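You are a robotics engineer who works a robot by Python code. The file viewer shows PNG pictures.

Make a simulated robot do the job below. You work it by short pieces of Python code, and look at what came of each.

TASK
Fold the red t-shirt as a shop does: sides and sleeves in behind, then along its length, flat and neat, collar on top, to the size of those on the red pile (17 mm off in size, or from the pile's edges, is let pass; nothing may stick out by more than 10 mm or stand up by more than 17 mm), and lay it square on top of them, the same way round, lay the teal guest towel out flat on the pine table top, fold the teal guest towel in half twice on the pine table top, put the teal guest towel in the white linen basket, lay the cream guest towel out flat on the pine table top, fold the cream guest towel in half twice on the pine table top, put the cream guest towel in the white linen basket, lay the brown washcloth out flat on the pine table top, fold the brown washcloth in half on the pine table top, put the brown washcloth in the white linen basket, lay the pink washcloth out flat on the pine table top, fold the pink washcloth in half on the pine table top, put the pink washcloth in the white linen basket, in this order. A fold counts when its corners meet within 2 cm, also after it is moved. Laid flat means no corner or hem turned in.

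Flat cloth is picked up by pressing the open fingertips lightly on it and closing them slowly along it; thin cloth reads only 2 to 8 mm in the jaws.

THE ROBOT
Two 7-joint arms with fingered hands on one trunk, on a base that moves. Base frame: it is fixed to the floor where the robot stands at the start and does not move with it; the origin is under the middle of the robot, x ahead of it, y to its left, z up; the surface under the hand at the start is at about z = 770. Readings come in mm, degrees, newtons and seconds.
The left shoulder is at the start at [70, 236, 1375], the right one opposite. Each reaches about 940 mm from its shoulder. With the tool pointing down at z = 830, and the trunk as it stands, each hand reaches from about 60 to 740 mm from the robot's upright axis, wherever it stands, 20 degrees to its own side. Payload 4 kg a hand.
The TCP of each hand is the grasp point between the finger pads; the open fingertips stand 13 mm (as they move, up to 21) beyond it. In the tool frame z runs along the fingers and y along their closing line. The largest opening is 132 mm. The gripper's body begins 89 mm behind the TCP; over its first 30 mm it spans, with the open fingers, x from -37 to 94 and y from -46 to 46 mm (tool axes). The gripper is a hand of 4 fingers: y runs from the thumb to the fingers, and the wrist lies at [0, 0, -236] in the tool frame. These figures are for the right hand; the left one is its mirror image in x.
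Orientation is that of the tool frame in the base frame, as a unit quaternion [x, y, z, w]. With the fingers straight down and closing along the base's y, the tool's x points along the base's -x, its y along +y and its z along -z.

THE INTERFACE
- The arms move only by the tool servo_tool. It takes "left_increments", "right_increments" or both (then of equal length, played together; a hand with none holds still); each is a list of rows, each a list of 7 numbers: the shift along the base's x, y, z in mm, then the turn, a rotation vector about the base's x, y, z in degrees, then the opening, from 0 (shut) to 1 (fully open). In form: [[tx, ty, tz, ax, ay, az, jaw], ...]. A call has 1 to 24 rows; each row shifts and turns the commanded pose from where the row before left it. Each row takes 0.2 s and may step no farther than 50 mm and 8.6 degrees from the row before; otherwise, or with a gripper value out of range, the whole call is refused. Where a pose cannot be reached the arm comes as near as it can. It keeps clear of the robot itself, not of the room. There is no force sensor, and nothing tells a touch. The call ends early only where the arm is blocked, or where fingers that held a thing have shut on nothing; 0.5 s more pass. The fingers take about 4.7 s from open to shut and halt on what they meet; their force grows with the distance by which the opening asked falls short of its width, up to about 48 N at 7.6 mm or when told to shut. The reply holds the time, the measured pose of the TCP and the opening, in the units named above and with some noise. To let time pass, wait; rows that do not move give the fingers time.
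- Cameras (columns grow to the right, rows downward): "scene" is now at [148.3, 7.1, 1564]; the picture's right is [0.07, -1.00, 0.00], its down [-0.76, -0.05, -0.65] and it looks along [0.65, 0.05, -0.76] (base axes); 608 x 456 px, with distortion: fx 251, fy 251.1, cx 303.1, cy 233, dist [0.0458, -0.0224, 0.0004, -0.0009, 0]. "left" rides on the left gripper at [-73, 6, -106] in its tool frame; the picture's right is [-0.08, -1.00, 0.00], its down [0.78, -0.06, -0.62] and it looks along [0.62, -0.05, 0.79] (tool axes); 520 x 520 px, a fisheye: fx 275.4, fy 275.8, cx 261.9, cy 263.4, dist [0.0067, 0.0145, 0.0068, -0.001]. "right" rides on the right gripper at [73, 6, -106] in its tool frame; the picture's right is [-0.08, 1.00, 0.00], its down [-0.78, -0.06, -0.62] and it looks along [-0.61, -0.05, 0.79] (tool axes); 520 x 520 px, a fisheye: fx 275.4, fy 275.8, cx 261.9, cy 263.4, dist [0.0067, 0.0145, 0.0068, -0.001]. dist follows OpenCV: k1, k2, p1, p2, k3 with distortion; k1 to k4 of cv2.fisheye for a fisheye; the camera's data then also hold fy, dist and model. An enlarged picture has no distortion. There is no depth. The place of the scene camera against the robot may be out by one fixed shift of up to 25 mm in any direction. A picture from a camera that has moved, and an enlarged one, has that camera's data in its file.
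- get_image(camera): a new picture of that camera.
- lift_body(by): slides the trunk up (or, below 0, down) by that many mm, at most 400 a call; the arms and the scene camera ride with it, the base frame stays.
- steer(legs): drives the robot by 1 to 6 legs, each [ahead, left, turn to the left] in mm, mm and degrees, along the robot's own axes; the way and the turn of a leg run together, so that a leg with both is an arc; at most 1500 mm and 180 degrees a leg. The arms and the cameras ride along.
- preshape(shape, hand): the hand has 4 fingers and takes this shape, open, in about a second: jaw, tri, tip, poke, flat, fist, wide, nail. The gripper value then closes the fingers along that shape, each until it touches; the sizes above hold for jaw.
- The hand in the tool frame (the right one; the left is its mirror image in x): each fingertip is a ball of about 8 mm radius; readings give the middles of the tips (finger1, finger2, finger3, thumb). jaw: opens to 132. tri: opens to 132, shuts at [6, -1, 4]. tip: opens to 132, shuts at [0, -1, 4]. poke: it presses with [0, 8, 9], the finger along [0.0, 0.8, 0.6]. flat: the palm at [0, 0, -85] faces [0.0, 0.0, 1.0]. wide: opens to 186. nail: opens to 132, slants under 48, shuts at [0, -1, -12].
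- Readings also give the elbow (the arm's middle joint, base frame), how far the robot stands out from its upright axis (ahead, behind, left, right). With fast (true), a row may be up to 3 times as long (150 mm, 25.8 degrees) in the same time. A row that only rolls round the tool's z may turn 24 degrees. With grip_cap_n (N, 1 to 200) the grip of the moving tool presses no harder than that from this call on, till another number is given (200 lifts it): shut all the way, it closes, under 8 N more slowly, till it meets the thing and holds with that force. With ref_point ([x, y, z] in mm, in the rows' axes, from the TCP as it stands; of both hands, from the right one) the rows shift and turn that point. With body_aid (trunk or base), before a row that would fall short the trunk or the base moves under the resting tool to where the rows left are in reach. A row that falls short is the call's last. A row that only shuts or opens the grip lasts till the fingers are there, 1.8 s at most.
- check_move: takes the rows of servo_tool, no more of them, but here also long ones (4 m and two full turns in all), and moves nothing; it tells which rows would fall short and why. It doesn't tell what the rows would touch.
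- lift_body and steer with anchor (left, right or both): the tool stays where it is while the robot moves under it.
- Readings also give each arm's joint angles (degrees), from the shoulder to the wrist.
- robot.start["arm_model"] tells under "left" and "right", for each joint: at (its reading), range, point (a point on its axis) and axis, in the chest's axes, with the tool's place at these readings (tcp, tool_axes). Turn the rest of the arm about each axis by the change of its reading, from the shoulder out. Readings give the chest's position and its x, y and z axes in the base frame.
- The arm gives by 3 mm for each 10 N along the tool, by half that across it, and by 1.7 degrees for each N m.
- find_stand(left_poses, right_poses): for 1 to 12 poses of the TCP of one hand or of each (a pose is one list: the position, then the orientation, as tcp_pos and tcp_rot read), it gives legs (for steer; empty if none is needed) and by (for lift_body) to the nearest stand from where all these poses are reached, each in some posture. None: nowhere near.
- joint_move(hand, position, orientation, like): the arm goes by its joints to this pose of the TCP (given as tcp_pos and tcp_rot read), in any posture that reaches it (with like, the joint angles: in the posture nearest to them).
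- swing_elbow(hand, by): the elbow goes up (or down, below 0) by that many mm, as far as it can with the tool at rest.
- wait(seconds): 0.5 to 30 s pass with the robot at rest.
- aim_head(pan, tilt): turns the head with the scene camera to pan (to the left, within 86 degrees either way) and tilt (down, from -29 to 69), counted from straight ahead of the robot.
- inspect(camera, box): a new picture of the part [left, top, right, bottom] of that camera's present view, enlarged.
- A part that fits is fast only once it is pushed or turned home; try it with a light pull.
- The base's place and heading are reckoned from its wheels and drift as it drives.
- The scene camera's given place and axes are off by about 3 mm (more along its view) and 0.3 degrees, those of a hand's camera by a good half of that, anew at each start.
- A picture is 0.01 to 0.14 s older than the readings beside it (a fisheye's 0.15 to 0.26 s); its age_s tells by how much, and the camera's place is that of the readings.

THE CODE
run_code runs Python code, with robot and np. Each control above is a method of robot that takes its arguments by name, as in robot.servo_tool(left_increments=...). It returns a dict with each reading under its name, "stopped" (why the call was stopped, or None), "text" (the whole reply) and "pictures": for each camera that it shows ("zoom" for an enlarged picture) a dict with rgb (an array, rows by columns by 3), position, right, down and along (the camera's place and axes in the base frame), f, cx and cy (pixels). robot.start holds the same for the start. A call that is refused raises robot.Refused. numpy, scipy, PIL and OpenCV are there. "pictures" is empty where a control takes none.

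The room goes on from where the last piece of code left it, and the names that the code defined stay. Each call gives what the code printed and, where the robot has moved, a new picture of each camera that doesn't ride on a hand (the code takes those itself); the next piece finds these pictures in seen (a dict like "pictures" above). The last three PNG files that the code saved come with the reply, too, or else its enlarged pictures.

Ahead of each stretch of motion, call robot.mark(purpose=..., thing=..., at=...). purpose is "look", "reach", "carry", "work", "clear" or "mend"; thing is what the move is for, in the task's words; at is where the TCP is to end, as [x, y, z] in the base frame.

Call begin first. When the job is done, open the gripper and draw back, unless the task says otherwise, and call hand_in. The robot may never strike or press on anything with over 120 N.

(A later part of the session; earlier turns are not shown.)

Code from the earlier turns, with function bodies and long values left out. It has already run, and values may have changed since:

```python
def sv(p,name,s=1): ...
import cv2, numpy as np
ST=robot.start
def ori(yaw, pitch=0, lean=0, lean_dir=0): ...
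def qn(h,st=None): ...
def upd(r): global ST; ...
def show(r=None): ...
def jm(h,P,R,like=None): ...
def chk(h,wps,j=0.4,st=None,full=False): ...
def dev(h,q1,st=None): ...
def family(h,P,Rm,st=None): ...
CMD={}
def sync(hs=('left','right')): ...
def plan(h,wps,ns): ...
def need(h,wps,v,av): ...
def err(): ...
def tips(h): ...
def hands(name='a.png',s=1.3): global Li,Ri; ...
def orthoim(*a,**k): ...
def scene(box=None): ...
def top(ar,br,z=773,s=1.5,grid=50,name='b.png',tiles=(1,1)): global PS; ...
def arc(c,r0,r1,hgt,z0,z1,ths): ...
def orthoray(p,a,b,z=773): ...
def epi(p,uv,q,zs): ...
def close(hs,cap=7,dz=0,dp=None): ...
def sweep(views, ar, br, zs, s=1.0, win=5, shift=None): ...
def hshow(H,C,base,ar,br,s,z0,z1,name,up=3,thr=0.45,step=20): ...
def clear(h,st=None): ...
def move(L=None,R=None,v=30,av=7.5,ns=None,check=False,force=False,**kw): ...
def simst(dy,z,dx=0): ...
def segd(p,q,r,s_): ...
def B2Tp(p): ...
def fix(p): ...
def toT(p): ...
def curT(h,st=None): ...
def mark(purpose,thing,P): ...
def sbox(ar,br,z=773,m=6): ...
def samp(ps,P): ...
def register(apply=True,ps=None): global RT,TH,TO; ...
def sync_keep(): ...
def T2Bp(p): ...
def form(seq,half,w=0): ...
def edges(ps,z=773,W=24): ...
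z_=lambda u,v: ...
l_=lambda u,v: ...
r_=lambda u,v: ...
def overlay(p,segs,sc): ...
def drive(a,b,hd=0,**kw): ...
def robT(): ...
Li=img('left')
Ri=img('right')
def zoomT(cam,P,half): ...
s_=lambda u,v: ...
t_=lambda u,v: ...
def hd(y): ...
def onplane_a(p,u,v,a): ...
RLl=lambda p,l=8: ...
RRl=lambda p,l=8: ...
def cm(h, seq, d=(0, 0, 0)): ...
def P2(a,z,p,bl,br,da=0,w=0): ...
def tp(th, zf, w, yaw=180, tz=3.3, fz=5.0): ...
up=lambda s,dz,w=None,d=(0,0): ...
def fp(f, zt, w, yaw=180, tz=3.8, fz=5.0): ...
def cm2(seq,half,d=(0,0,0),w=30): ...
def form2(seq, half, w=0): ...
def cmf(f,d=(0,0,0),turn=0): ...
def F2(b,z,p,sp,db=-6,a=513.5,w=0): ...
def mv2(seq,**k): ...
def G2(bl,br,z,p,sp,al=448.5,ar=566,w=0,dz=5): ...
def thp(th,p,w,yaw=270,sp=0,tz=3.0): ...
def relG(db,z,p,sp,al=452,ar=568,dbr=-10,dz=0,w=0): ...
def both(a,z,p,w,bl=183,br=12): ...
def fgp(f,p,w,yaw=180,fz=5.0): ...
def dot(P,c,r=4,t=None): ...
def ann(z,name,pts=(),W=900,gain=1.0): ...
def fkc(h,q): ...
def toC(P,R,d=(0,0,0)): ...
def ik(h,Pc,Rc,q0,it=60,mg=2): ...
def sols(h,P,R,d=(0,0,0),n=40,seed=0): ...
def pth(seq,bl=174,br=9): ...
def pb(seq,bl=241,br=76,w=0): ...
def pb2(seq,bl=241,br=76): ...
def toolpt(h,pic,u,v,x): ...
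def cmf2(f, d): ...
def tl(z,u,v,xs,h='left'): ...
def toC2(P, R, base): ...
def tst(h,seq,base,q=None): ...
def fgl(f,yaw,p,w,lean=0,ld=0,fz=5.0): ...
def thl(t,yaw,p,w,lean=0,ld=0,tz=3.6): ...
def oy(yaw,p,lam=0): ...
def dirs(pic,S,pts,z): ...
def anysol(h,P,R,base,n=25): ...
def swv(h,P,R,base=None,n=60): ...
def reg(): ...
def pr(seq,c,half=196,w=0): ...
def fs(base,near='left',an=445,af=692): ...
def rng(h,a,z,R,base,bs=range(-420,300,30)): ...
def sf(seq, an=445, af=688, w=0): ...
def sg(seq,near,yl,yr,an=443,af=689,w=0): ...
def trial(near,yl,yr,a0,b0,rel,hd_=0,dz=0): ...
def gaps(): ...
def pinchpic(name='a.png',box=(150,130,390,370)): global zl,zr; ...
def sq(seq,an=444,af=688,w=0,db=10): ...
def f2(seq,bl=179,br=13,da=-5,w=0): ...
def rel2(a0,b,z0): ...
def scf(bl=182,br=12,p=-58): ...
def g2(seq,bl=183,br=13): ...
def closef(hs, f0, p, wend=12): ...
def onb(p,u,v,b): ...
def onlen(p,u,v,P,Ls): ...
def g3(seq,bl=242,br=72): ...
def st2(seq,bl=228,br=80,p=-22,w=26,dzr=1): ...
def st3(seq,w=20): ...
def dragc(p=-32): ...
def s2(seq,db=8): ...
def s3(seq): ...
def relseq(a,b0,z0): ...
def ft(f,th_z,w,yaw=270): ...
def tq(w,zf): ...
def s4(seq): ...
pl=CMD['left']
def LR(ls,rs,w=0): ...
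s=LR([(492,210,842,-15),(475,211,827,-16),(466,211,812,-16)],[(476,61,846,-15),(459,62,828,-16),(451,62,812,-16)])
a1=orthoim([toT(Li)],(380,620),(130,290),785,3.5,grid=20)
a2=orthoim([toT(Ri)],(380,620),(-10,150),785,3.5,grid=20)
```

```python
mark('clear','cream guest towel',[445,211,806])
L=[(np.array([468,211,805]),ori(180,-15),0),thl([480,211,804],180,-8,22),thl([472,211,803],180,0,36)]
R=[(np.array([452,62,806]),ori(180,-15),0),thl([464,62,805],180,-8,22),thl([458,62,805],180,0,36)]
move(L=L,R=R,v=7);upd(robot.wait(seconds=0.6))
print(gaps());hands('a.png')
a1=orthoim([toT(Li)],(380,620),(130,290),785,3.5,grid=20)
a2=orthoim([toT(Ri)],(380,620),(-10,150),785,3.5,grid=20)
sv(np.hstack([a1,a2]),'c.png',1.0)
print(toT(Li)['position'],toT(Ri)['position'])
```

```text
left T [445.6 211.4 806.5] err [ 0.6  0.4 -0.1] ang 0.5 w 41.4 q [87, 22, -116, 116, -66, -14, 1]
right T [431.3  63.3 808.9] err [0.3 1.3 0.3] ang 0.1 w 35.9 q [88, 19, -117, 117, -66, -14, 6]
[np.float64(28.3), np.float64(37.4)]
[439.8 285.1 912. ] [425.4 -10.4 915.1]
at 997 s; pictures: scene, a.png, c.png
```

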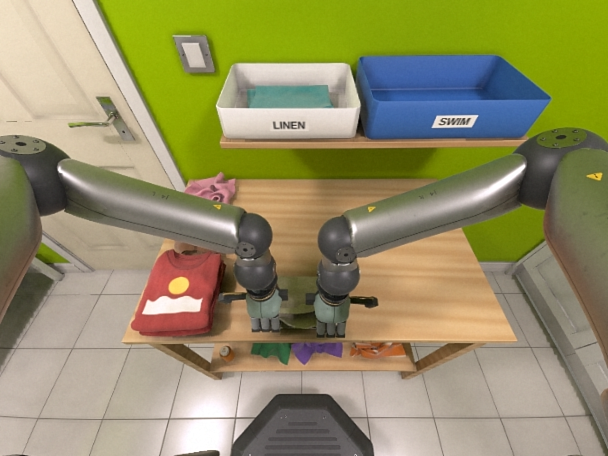

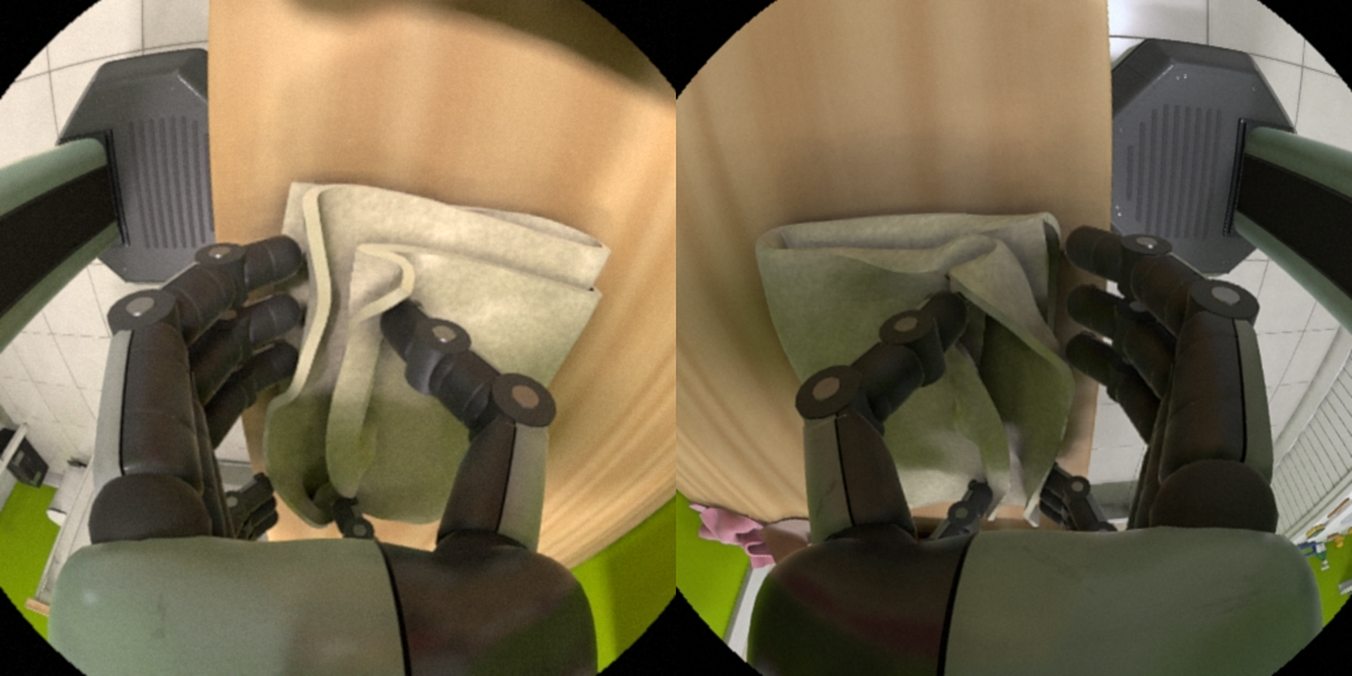

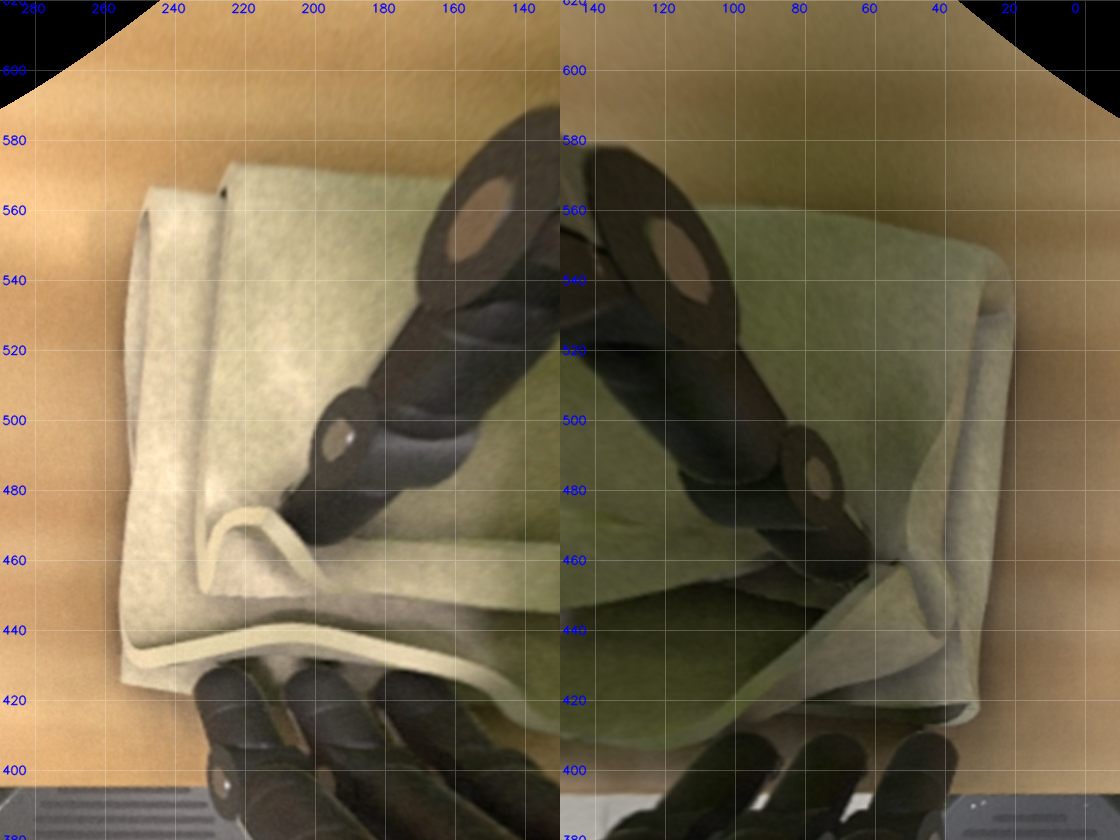

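```python
L=[thl([476,211,812],180,2,46),thl([480,213,830],180,2,50)]
R=[thl([463,62,814],180,2,42),thl([470,62,832],180,2,46)]
move(L=L,R=R,v=8);upd(robot.wait(seconds=0.7))
hands('a.png')
a1=orthoim([toT(Li)],(380,620),(130,290),785,3.5,grid=20)
a2=orthoim([toT(Ri)],(380,620),(-10,150),785,3.5,grid=20)
sv(np.hstack([a1,a2]),'c.png',1.0)
print(toT(Li)['position'],toT(Ri)['position'])
```

```text
left T [446.8 213.  834.5] err [ 0.6 -0.  -0.3] ang 0.4 w 48.8 q [90, 23, -114, 117, -68, -10, 2]
right T [439.4  63.5 836.8] err [1.2 1.5 0.1] ang 0.2 w 45.1 q [90, 20, -114, 116, -68, -9, 5]
[444.3 287.  940.1] [436.9 -10.1 943.1]
at 999 s; pictures: scene, a.png, c.png
```

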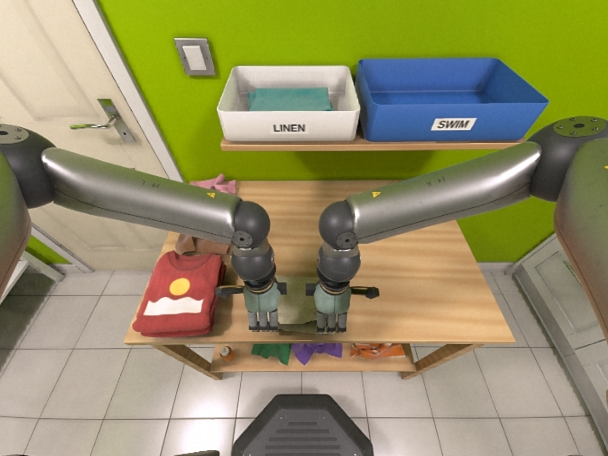

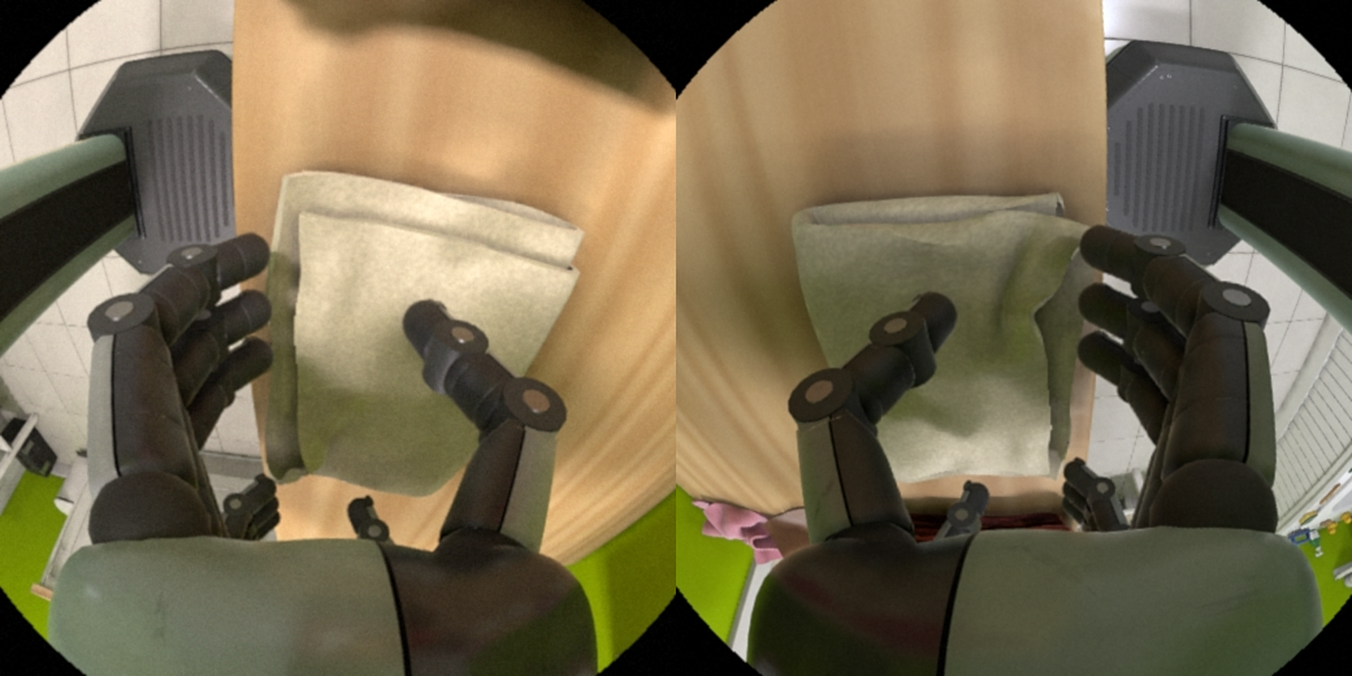

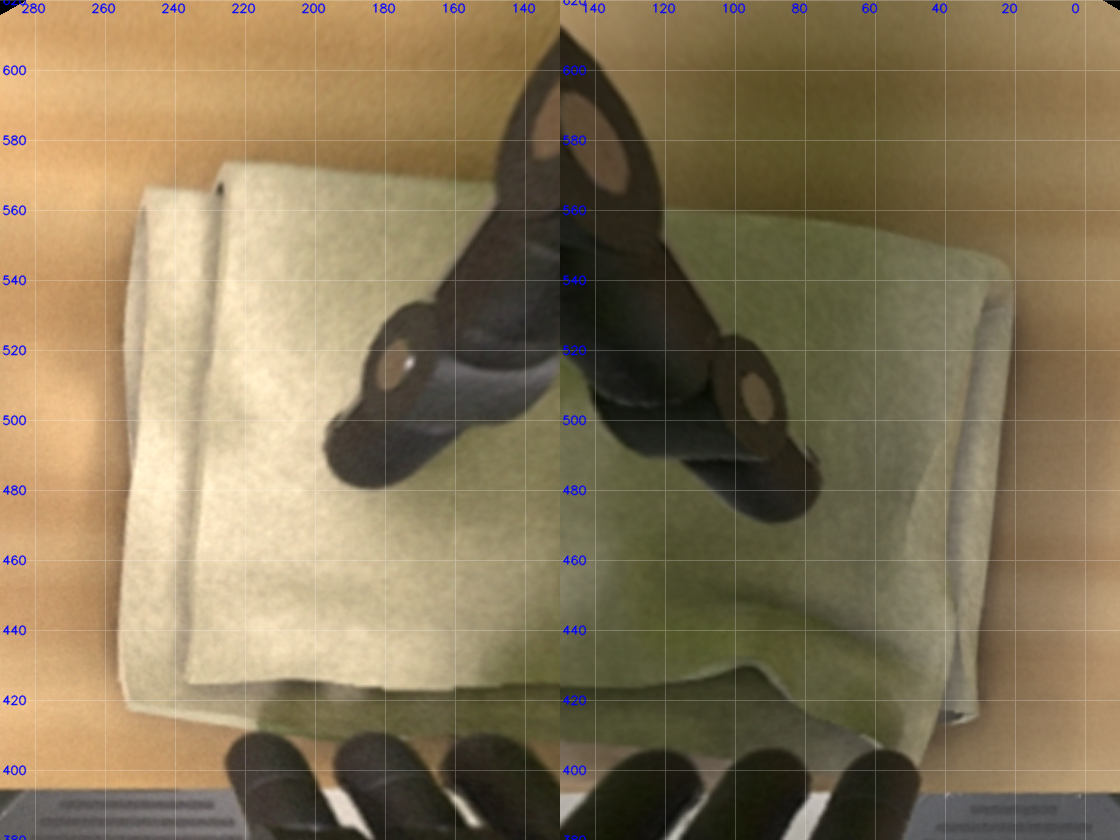

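```python
mark('work','cream guest towel',[412,218,796])
L=[thl([452,202,812],180,8,44),thl([444,200,800],180,8,44),thl([444,200,792.5],180,8,44)]
R=[thl([454,55,816],180,8,44),thl([448,52,800],180,8,44),thl([448,52,789.5],180,8,44)]
move(L=L,R=R,v=[16,10,5]);print(tips('left')[3],tips('right')[3])
hands('a.png');a1=orthoim([toT(Li)],(380,620),(130,290),785,3.5,grid=20)
move(L=[thl([444,215,792.5],180,8,44)],v=4);upd(robot.wait(seconds=0.5));print(tips('left')[3])
hands('a.png')
a2=orthoim([toT(Li)],(380,620),(130,290),785,3.5,grid=20)
sv(np.hstack([a1,a2]),'c.png',1.0)
print(toT(Li)['position'],toT(Ri)['position'])
```

```text
left T [414.2 199.7 801.5] err [ 0.4 -0.3  1.1] ang 0.5 w 42.9 q [84, 20, -115, 113, -66, -8, 0]
right T [418.8  53.7 798.2] err [1.  1.7 0.8] ang 0.3 w 44.0 q [85, 20, -117, 112, -65, -7, 0]
[444.  199.1 793.4] [449.1  54.1 790.3]
left T [414.2 211.6 801.2] err [ 0.4 -3.4  0.8] ang 0.7 w 44.0 q [85, 22, -116, 114, -66, -8, -1]
right T [418.8  54.5 798.4] err [1.  2.5 1. ] ang 0.2 w 44.8 q [85, 20, -117, 112, -65, -7, 0]
[445.9 211.3 793.7]
[423.  285.9 906.4] [427.4 -19.5 904.2]
at 1003 s; pictures: scene, a.png, c.png
```

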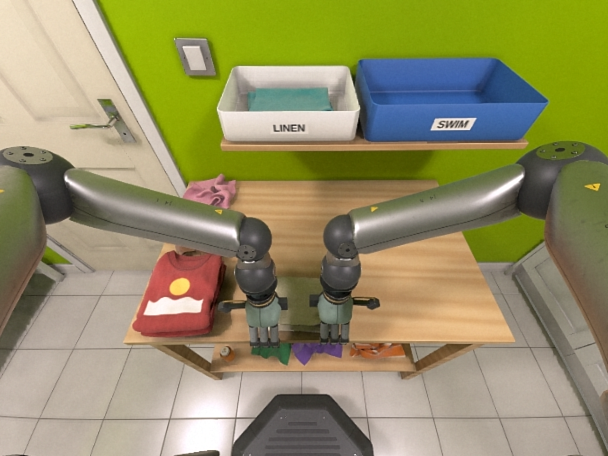

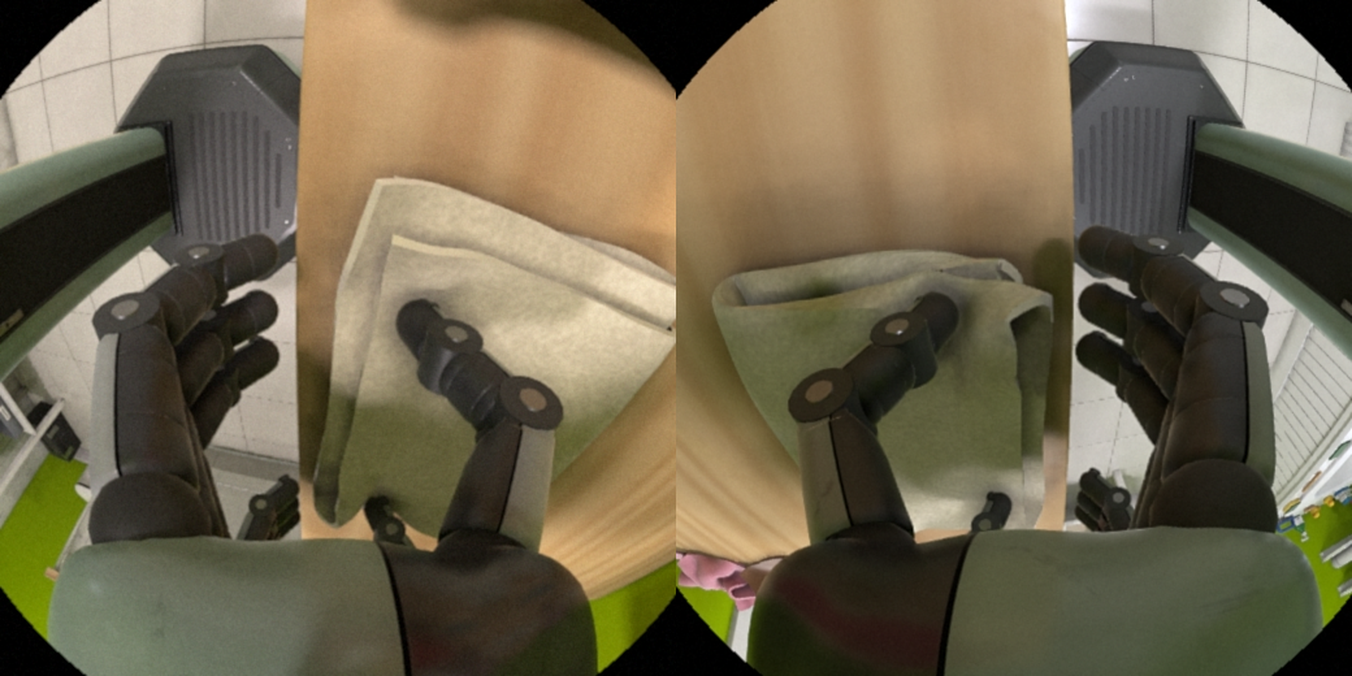

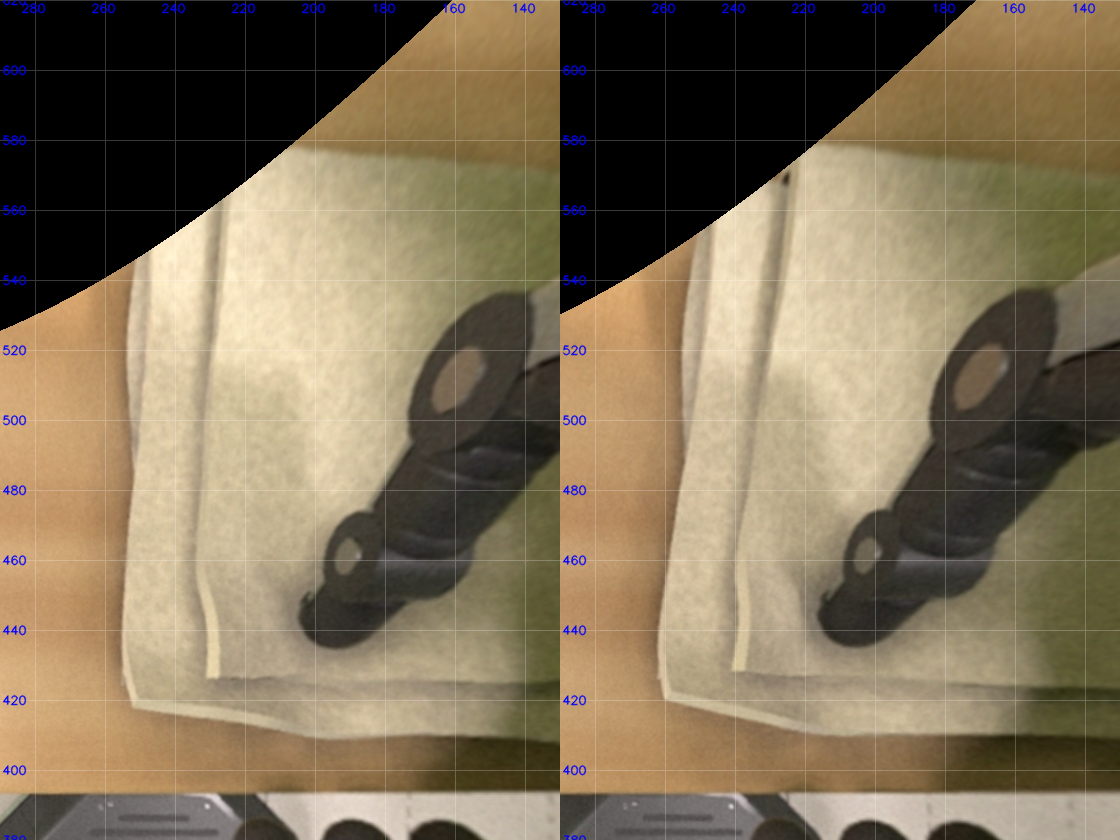

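```python
move(L=[thl([444,217,794],180,8,44),thl([444,220,795],180,8,44)],v=2);upd(robot.wait(seconds=0.6));print(tips('left')[3])
hands('a.png')
a2=orthoim([toT(Li)],(380,620),(130,290),785,3.5,grid=20)
a3=orthoim([toT(Ri)],(380,620),(-10,150),785,3.5,grid=20)
sv(np.hstack([a2,a3]),'c.png',1.0)
print(toT(Li)['position'],toT(Ri)['position'])
```

```text
left T [413.9 218.  803.1] err [ 0.1 -2.   0.2] ang 0.6 w 43.3 q [85, 23, -116, 115, -66, -8, -1]
right T [418.8  54.6 798.4] err [1.  2.6 1. ] ang 0.2 w 44.0 q [85, 20, -117, 112, -65, -7, 0]
[446.5 219.5 796. ]
[422.8 292.9 908.5] [427.5 -19.4 904.3]
at 1004 s; pictures: scene, a.png, c.png
```

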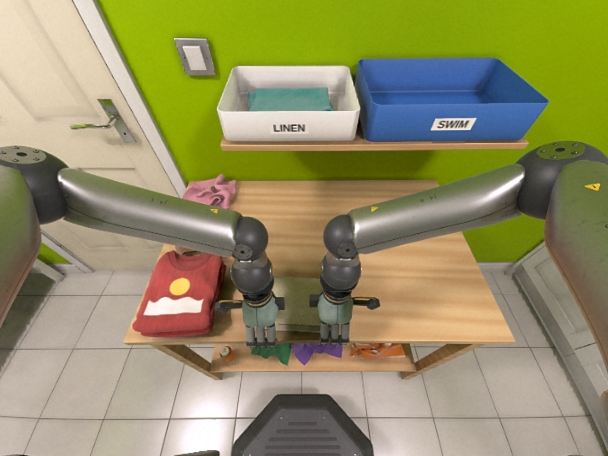

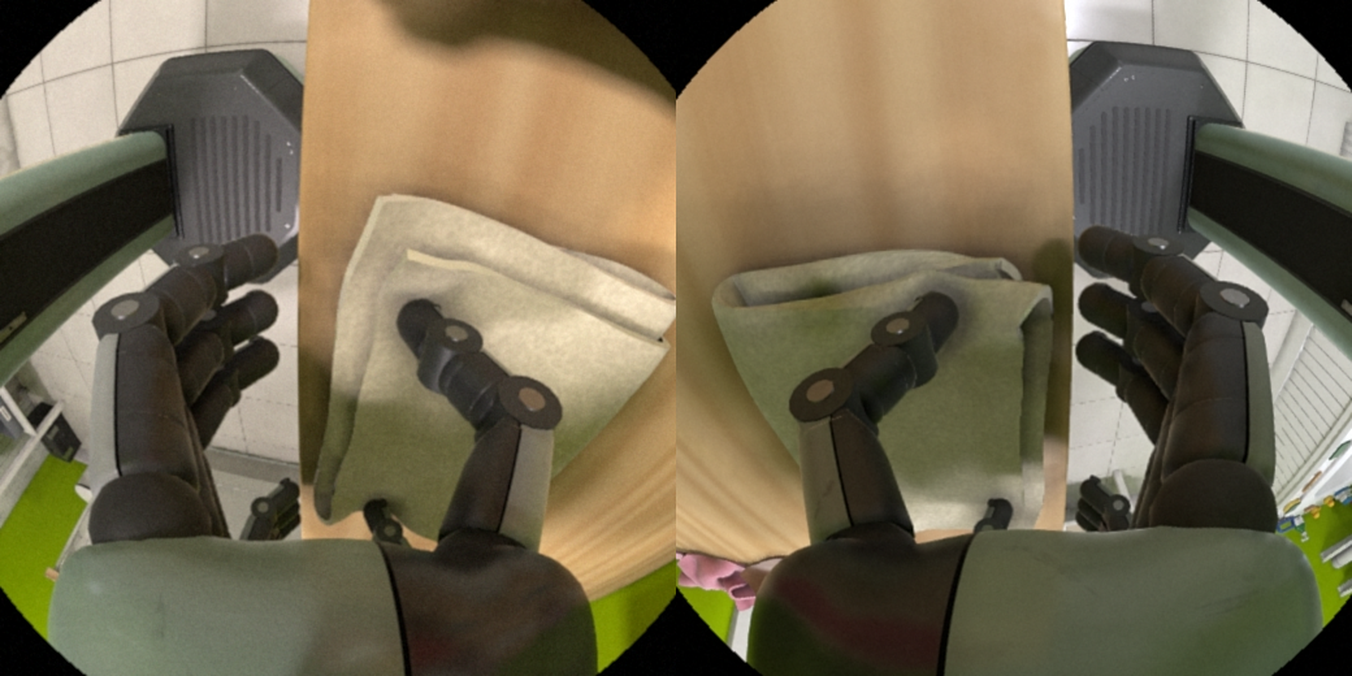

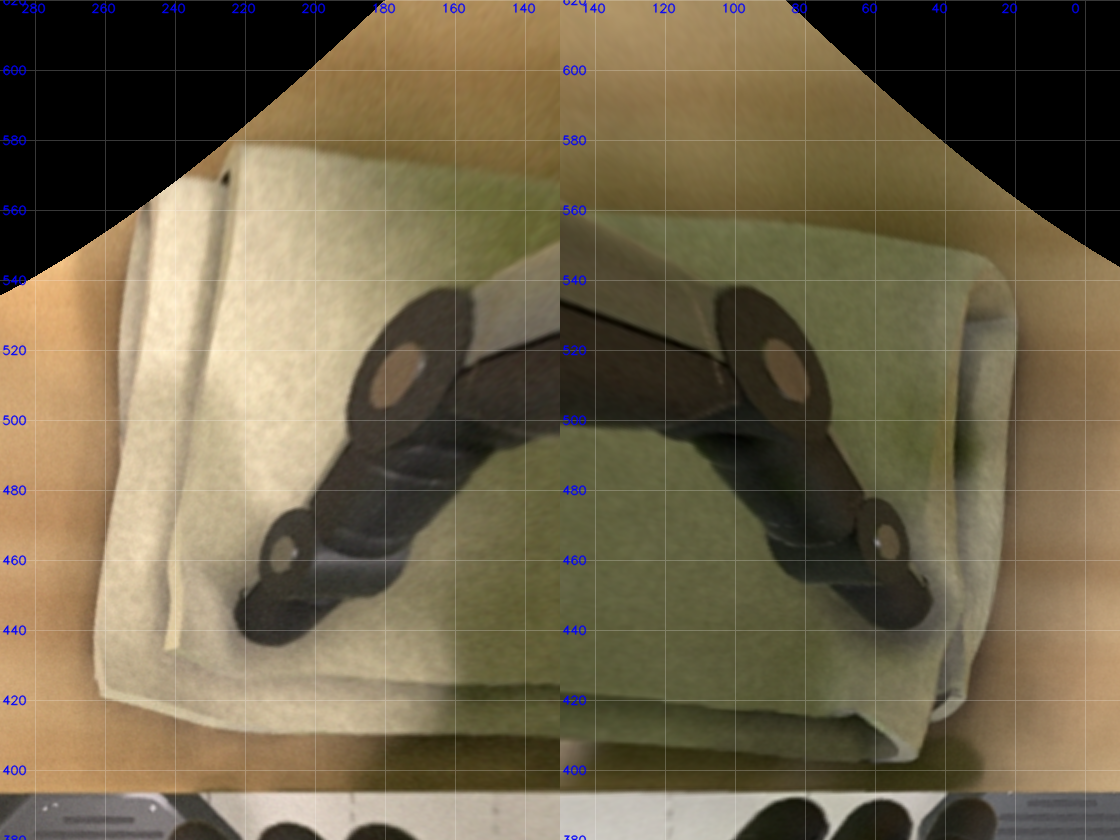

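```python
mark('clear','cream guest towel',[440,222,830])
move(L=[thl([445,222,803],180,6,44),thl([470,222,826],180,0,36)],R=[thl([448,52,802],180,6,44),thl([470,56,824],180,0,36)],v=[6,14]);upd(robot.wait(seconds=0.6))
hands('a.png')
zl=zoomT('left',[430,250,785],45)
a2=orthoim([toT(Li),zl],(380,620),(130,290),785,3.5,grid=20)
a3=orthoim([toT(Ri)],(380,620),(-10,150),785,3.5,grid=20)
sv(np.hstack([a2,a3]),'c.png',1.0)
zs=scene(sbox((400,470),(225,285),785))
sv(np.hstack([cv2.resize(zl['rgb'],(700,700)),cv2.resize(zs['rgb'],(int(700*zs['rgb'].shape[1]/zs['rgb'].shape[0]),700))]),'b.png')
print(toT(Li)['position'],toT(Ri)['position'])
```

```text
left T [443.1 221.7 828.9] err [ 0.1 -0.3 -0.7] ang 0.2 w 36.3 q [89, 24, -116, 118, -67, -13, 2]
right T [444.8  57.7 828.2] err [1.8 1.7 0.6] ang 0.4 w 37.7 q [89, 20, -116, 116, -66, -12, 4]
[437.8 295.3 935. ] [438.9 -16.3 934.3]
at 1007 s; pictures: scene, a.png, c.png, b.png
```

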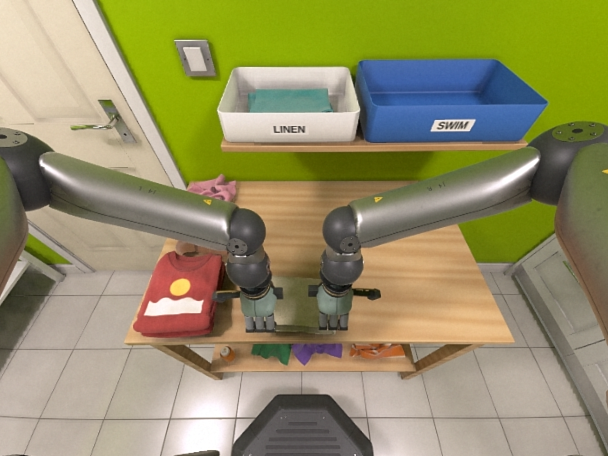

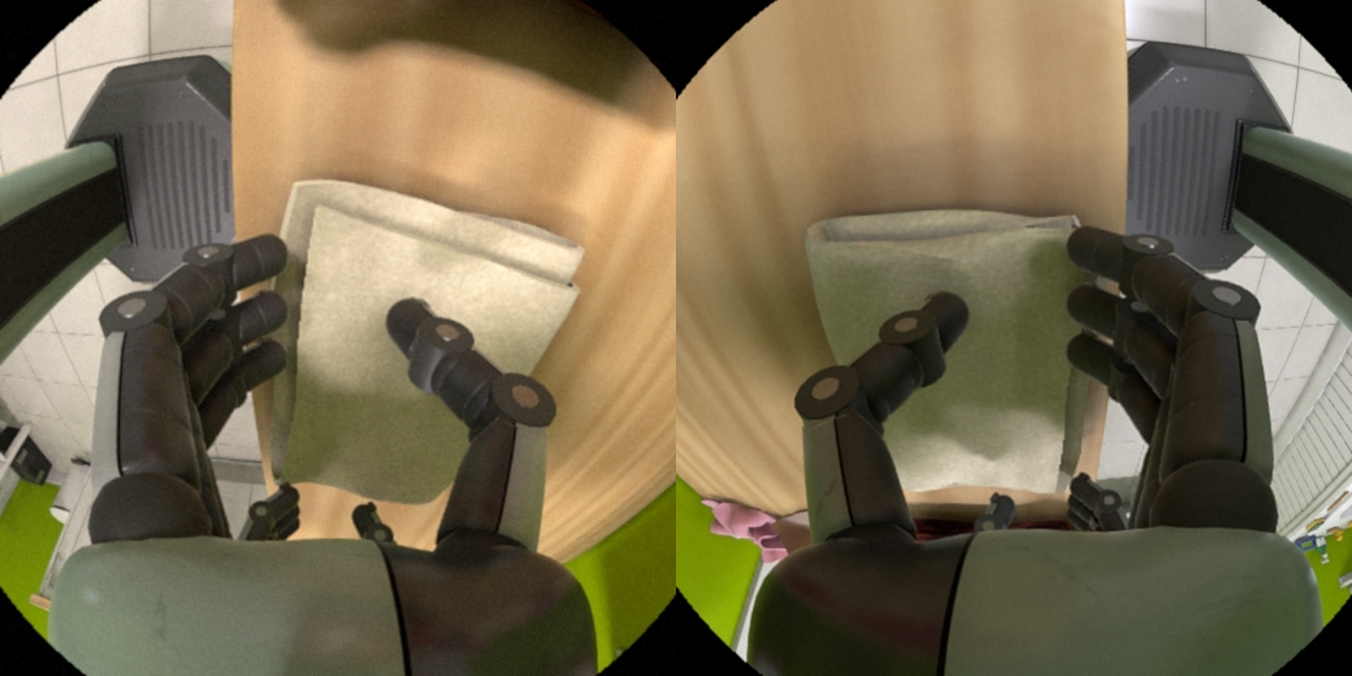

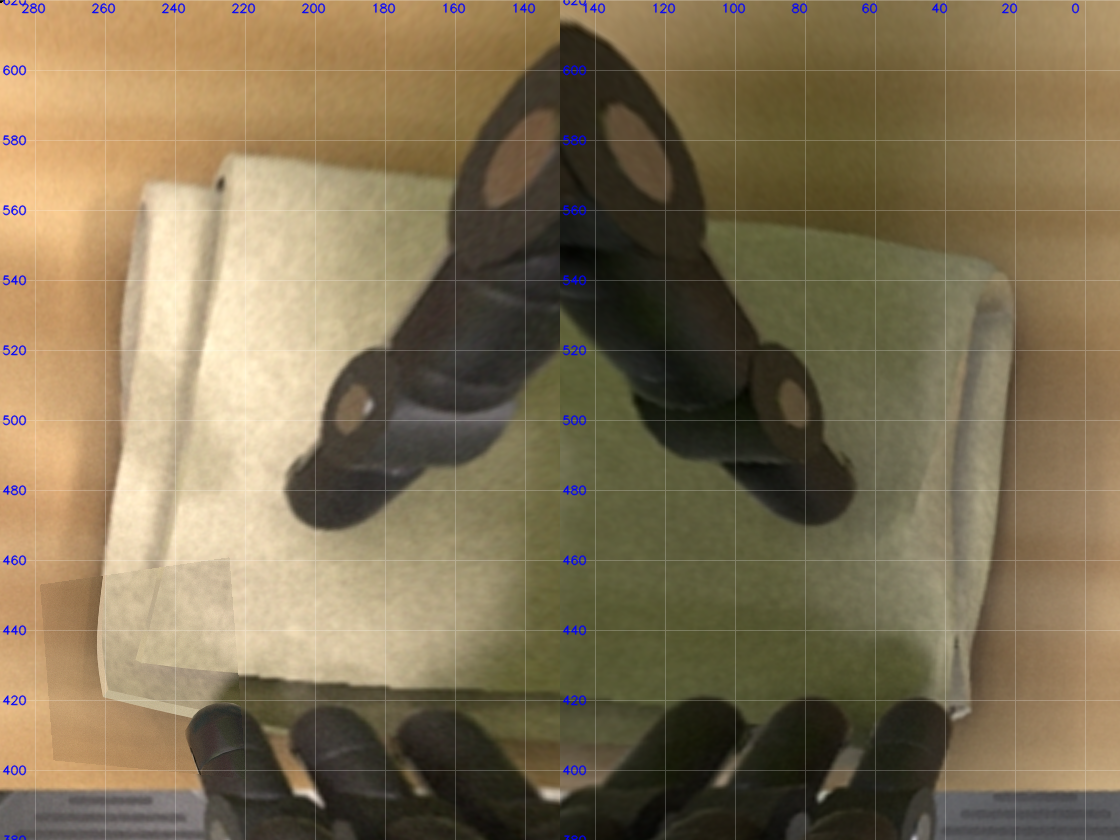

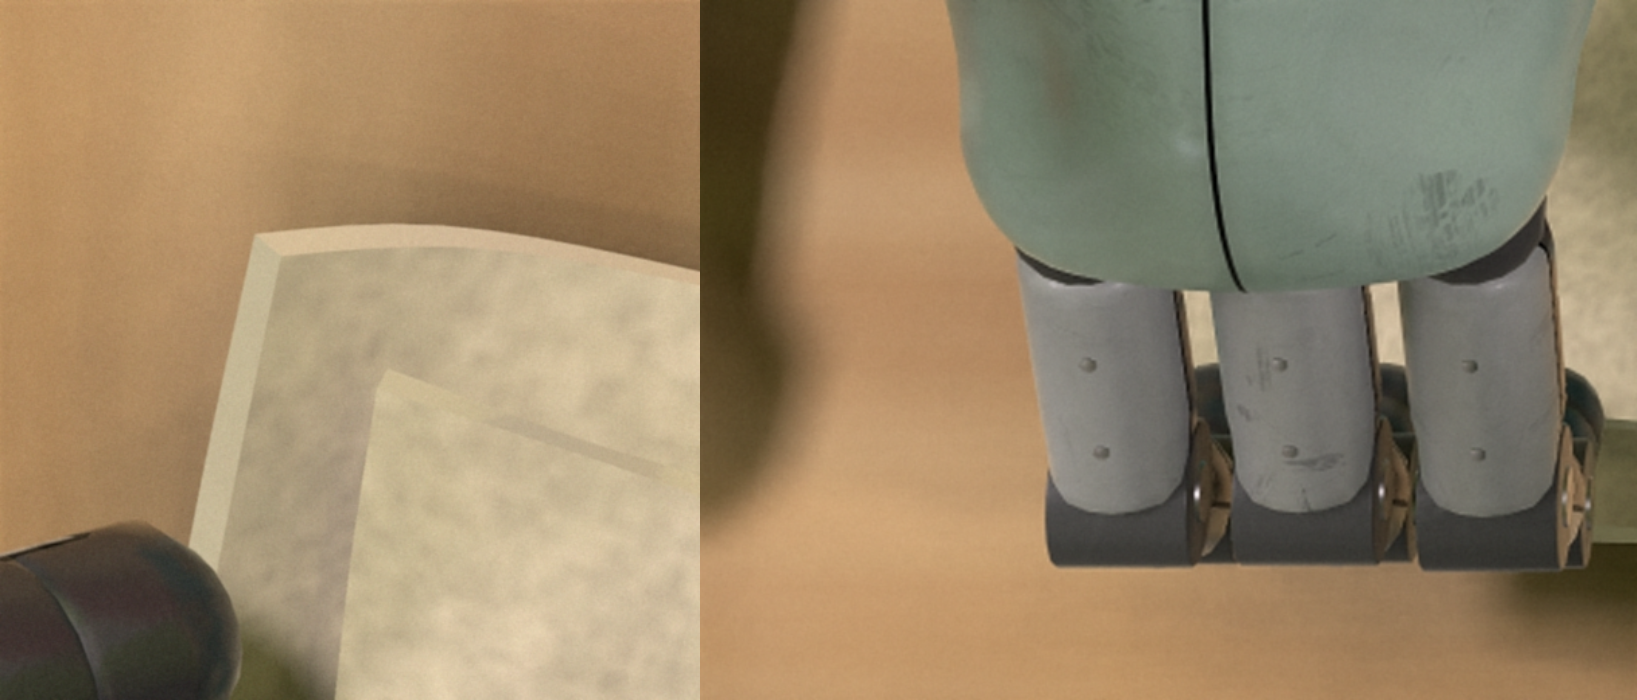

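```python
mark('carry','cream guest towel',[400,218,797])
L=[thl([488,218,806],180,4,36),thl([490,218,793.3],180,4,36),thl([426,212,793.3],180,4,36)]
R=[thl([478,66,806],180,4,36),thl([480,66,790.5],180,4,36),thl([431,60,790.5],180,4,36)]
move(L=L,R=R,v=[14,6,8]);upd(robot.wait(seconds=0.5));print(tips('left')[3],tips('right')[3])
hands('a.png')
a2=orthoim([toT(Li)],(330,560),(130,290),785,3.5,grid=20)
a3=orthoim([toT(Ri)],(330,560),(-10,150),785,3.5,grid=20)
sv(np.hstack([a2,a3]),'c.png',1.0)
print(toT(Li)['position'],toT(Ri)['position'])
```

```text
left T [401.7 211.6 799.5] err [ 2.4 -0.4  0.7] ang 0.6 w 36.6 q [84, 22, -117, 118, -66, -15, 4]
right T [405.8  63.3 796.7] err [1.5 3.3 0.7] ang 0.1 w 34.8 q [84, 19, -117, 116, -65, -14, 5]
[429.2 211.5 793.8] [432.6  62.  792. ]
[402.3 285.  905.7] [406.7 -11.3 903.2]
at 1011 s; pictures: scene, a.png, c.png
```

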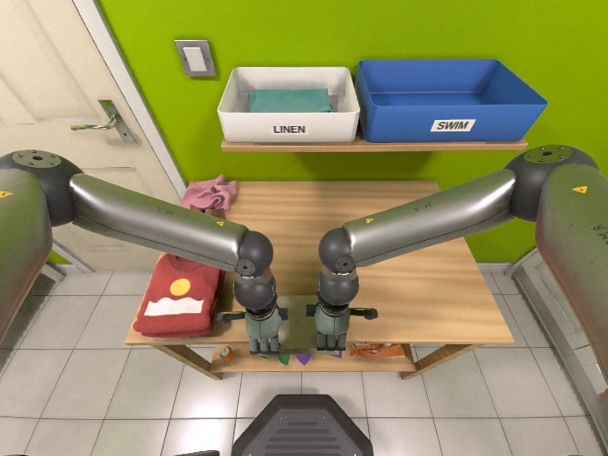

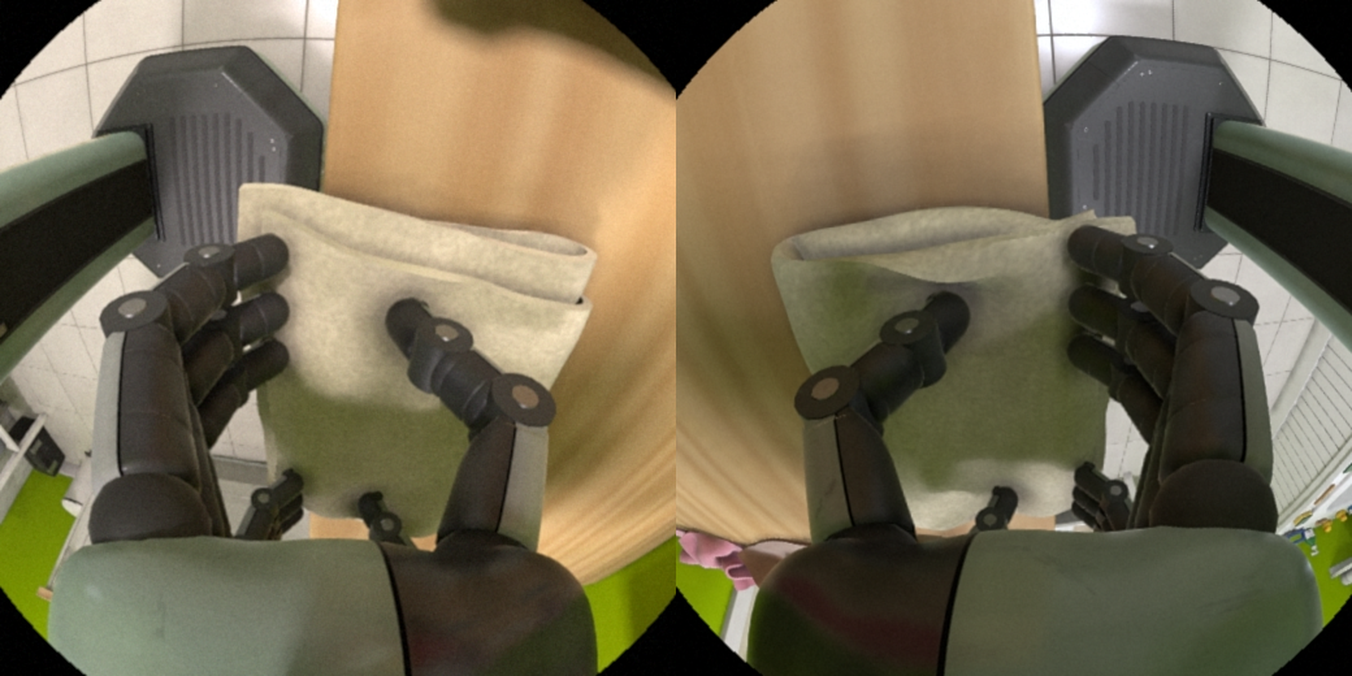

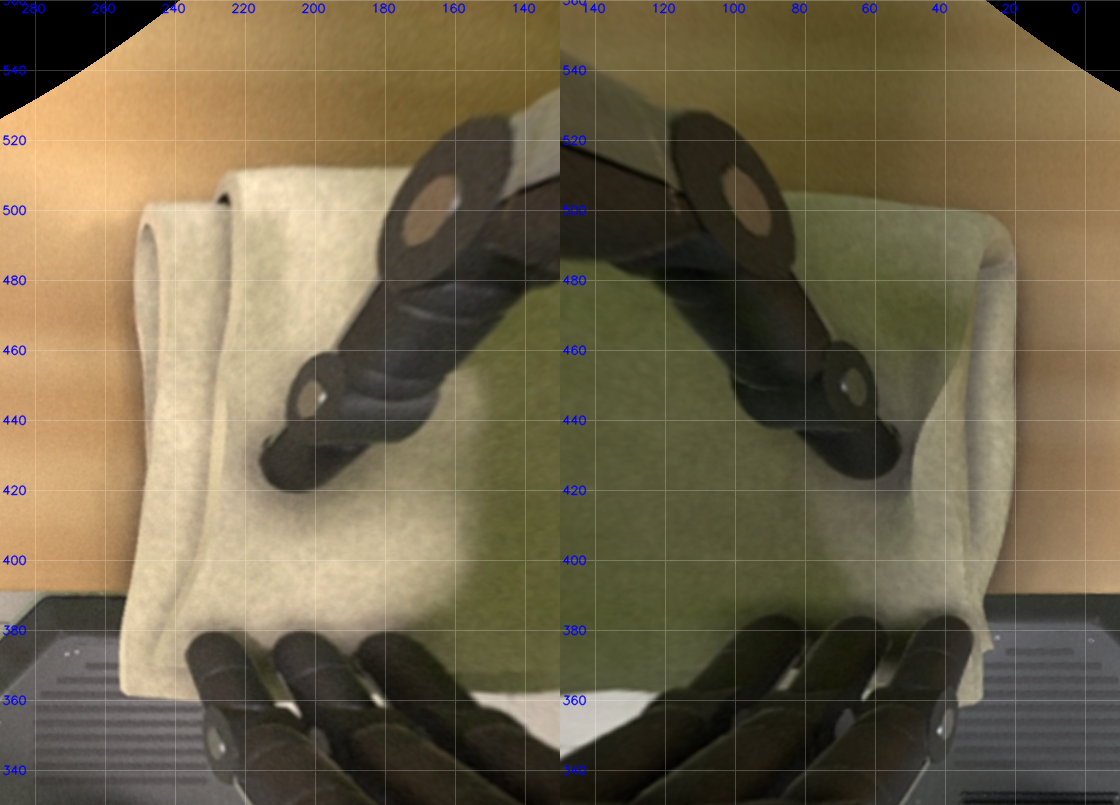

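```python
L=[thl([415,212,793.3],180,6,36),thl([416,212,803],180,4,40),thl([420,218,830],180,-8,44)]
R=[thl([419,60,790.5],180,6,36),thl([420,60,803],180,4,40),thl([420,56,830],180,-8,44)]
move(L=L,R=R,v=[6,6,15]);upd(robot.wait(seconds=0.5))
hands('a.png')
a2=orthoim([toT(Li)],(330,560),(130,290),785,3.5,grid=20)
a3=orthoim([toT(Ri)],(330,560),(-10,150),785,3.5,grid=20)
sv(np.hstack([a2,a3]),'c.png',1.0)
mark('reach','cream guest towel',[352,218,790])
drive(-19,138,0)
upd(robot.lift_body(by=float(1378-ST['chest position'][2]),anchor='both'));sync_keep();show()
top((320,560),(-10,290),z=783,s=3.2,grid=20,name='b.png')
```

```text
left T [389.8 217.3 829.3] err [ 1.  -0.7  0. ] ang 0.4 w 43.7 q [87, 19, -119, 130, -71, -29, 20]
right T [390.1  58.5 829.8] err [1.3 2.5 0.5] ang 0.2 w 42.9 q [88, 15, -118, 129, -71, -27, 22]
leg [-80.    6.5  -0.2] stopped None now [-22.  137.8  -0. ]
t 1017.1 stopped None base [-13.1, 140.0, -1.6] chest [-7.9, 138.2, 1375.7]
left T [307.6 223.5 828.3] y [-0.99, -0.0, -0.14] z [0.14, -0.01, -0.99] w 44.0 q [75.8, 18.2, -125.7, 116.6, -58.7, -37.4, 4.6] elb [ 376.5  457.6 1276.2]
right T [307.5  63.8 828.8] y [-0.99, 0.0, -0.14] z [0.14, -0.0, -0.99] w 42.9 q [76.4, 14.6, -125.9, 115.3, -59.7, -36.0, 7.8] elb [ 382.4 -160.5 1277.9]
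at 1017 s; pictures: scene, a.png, c.png, b.png
```

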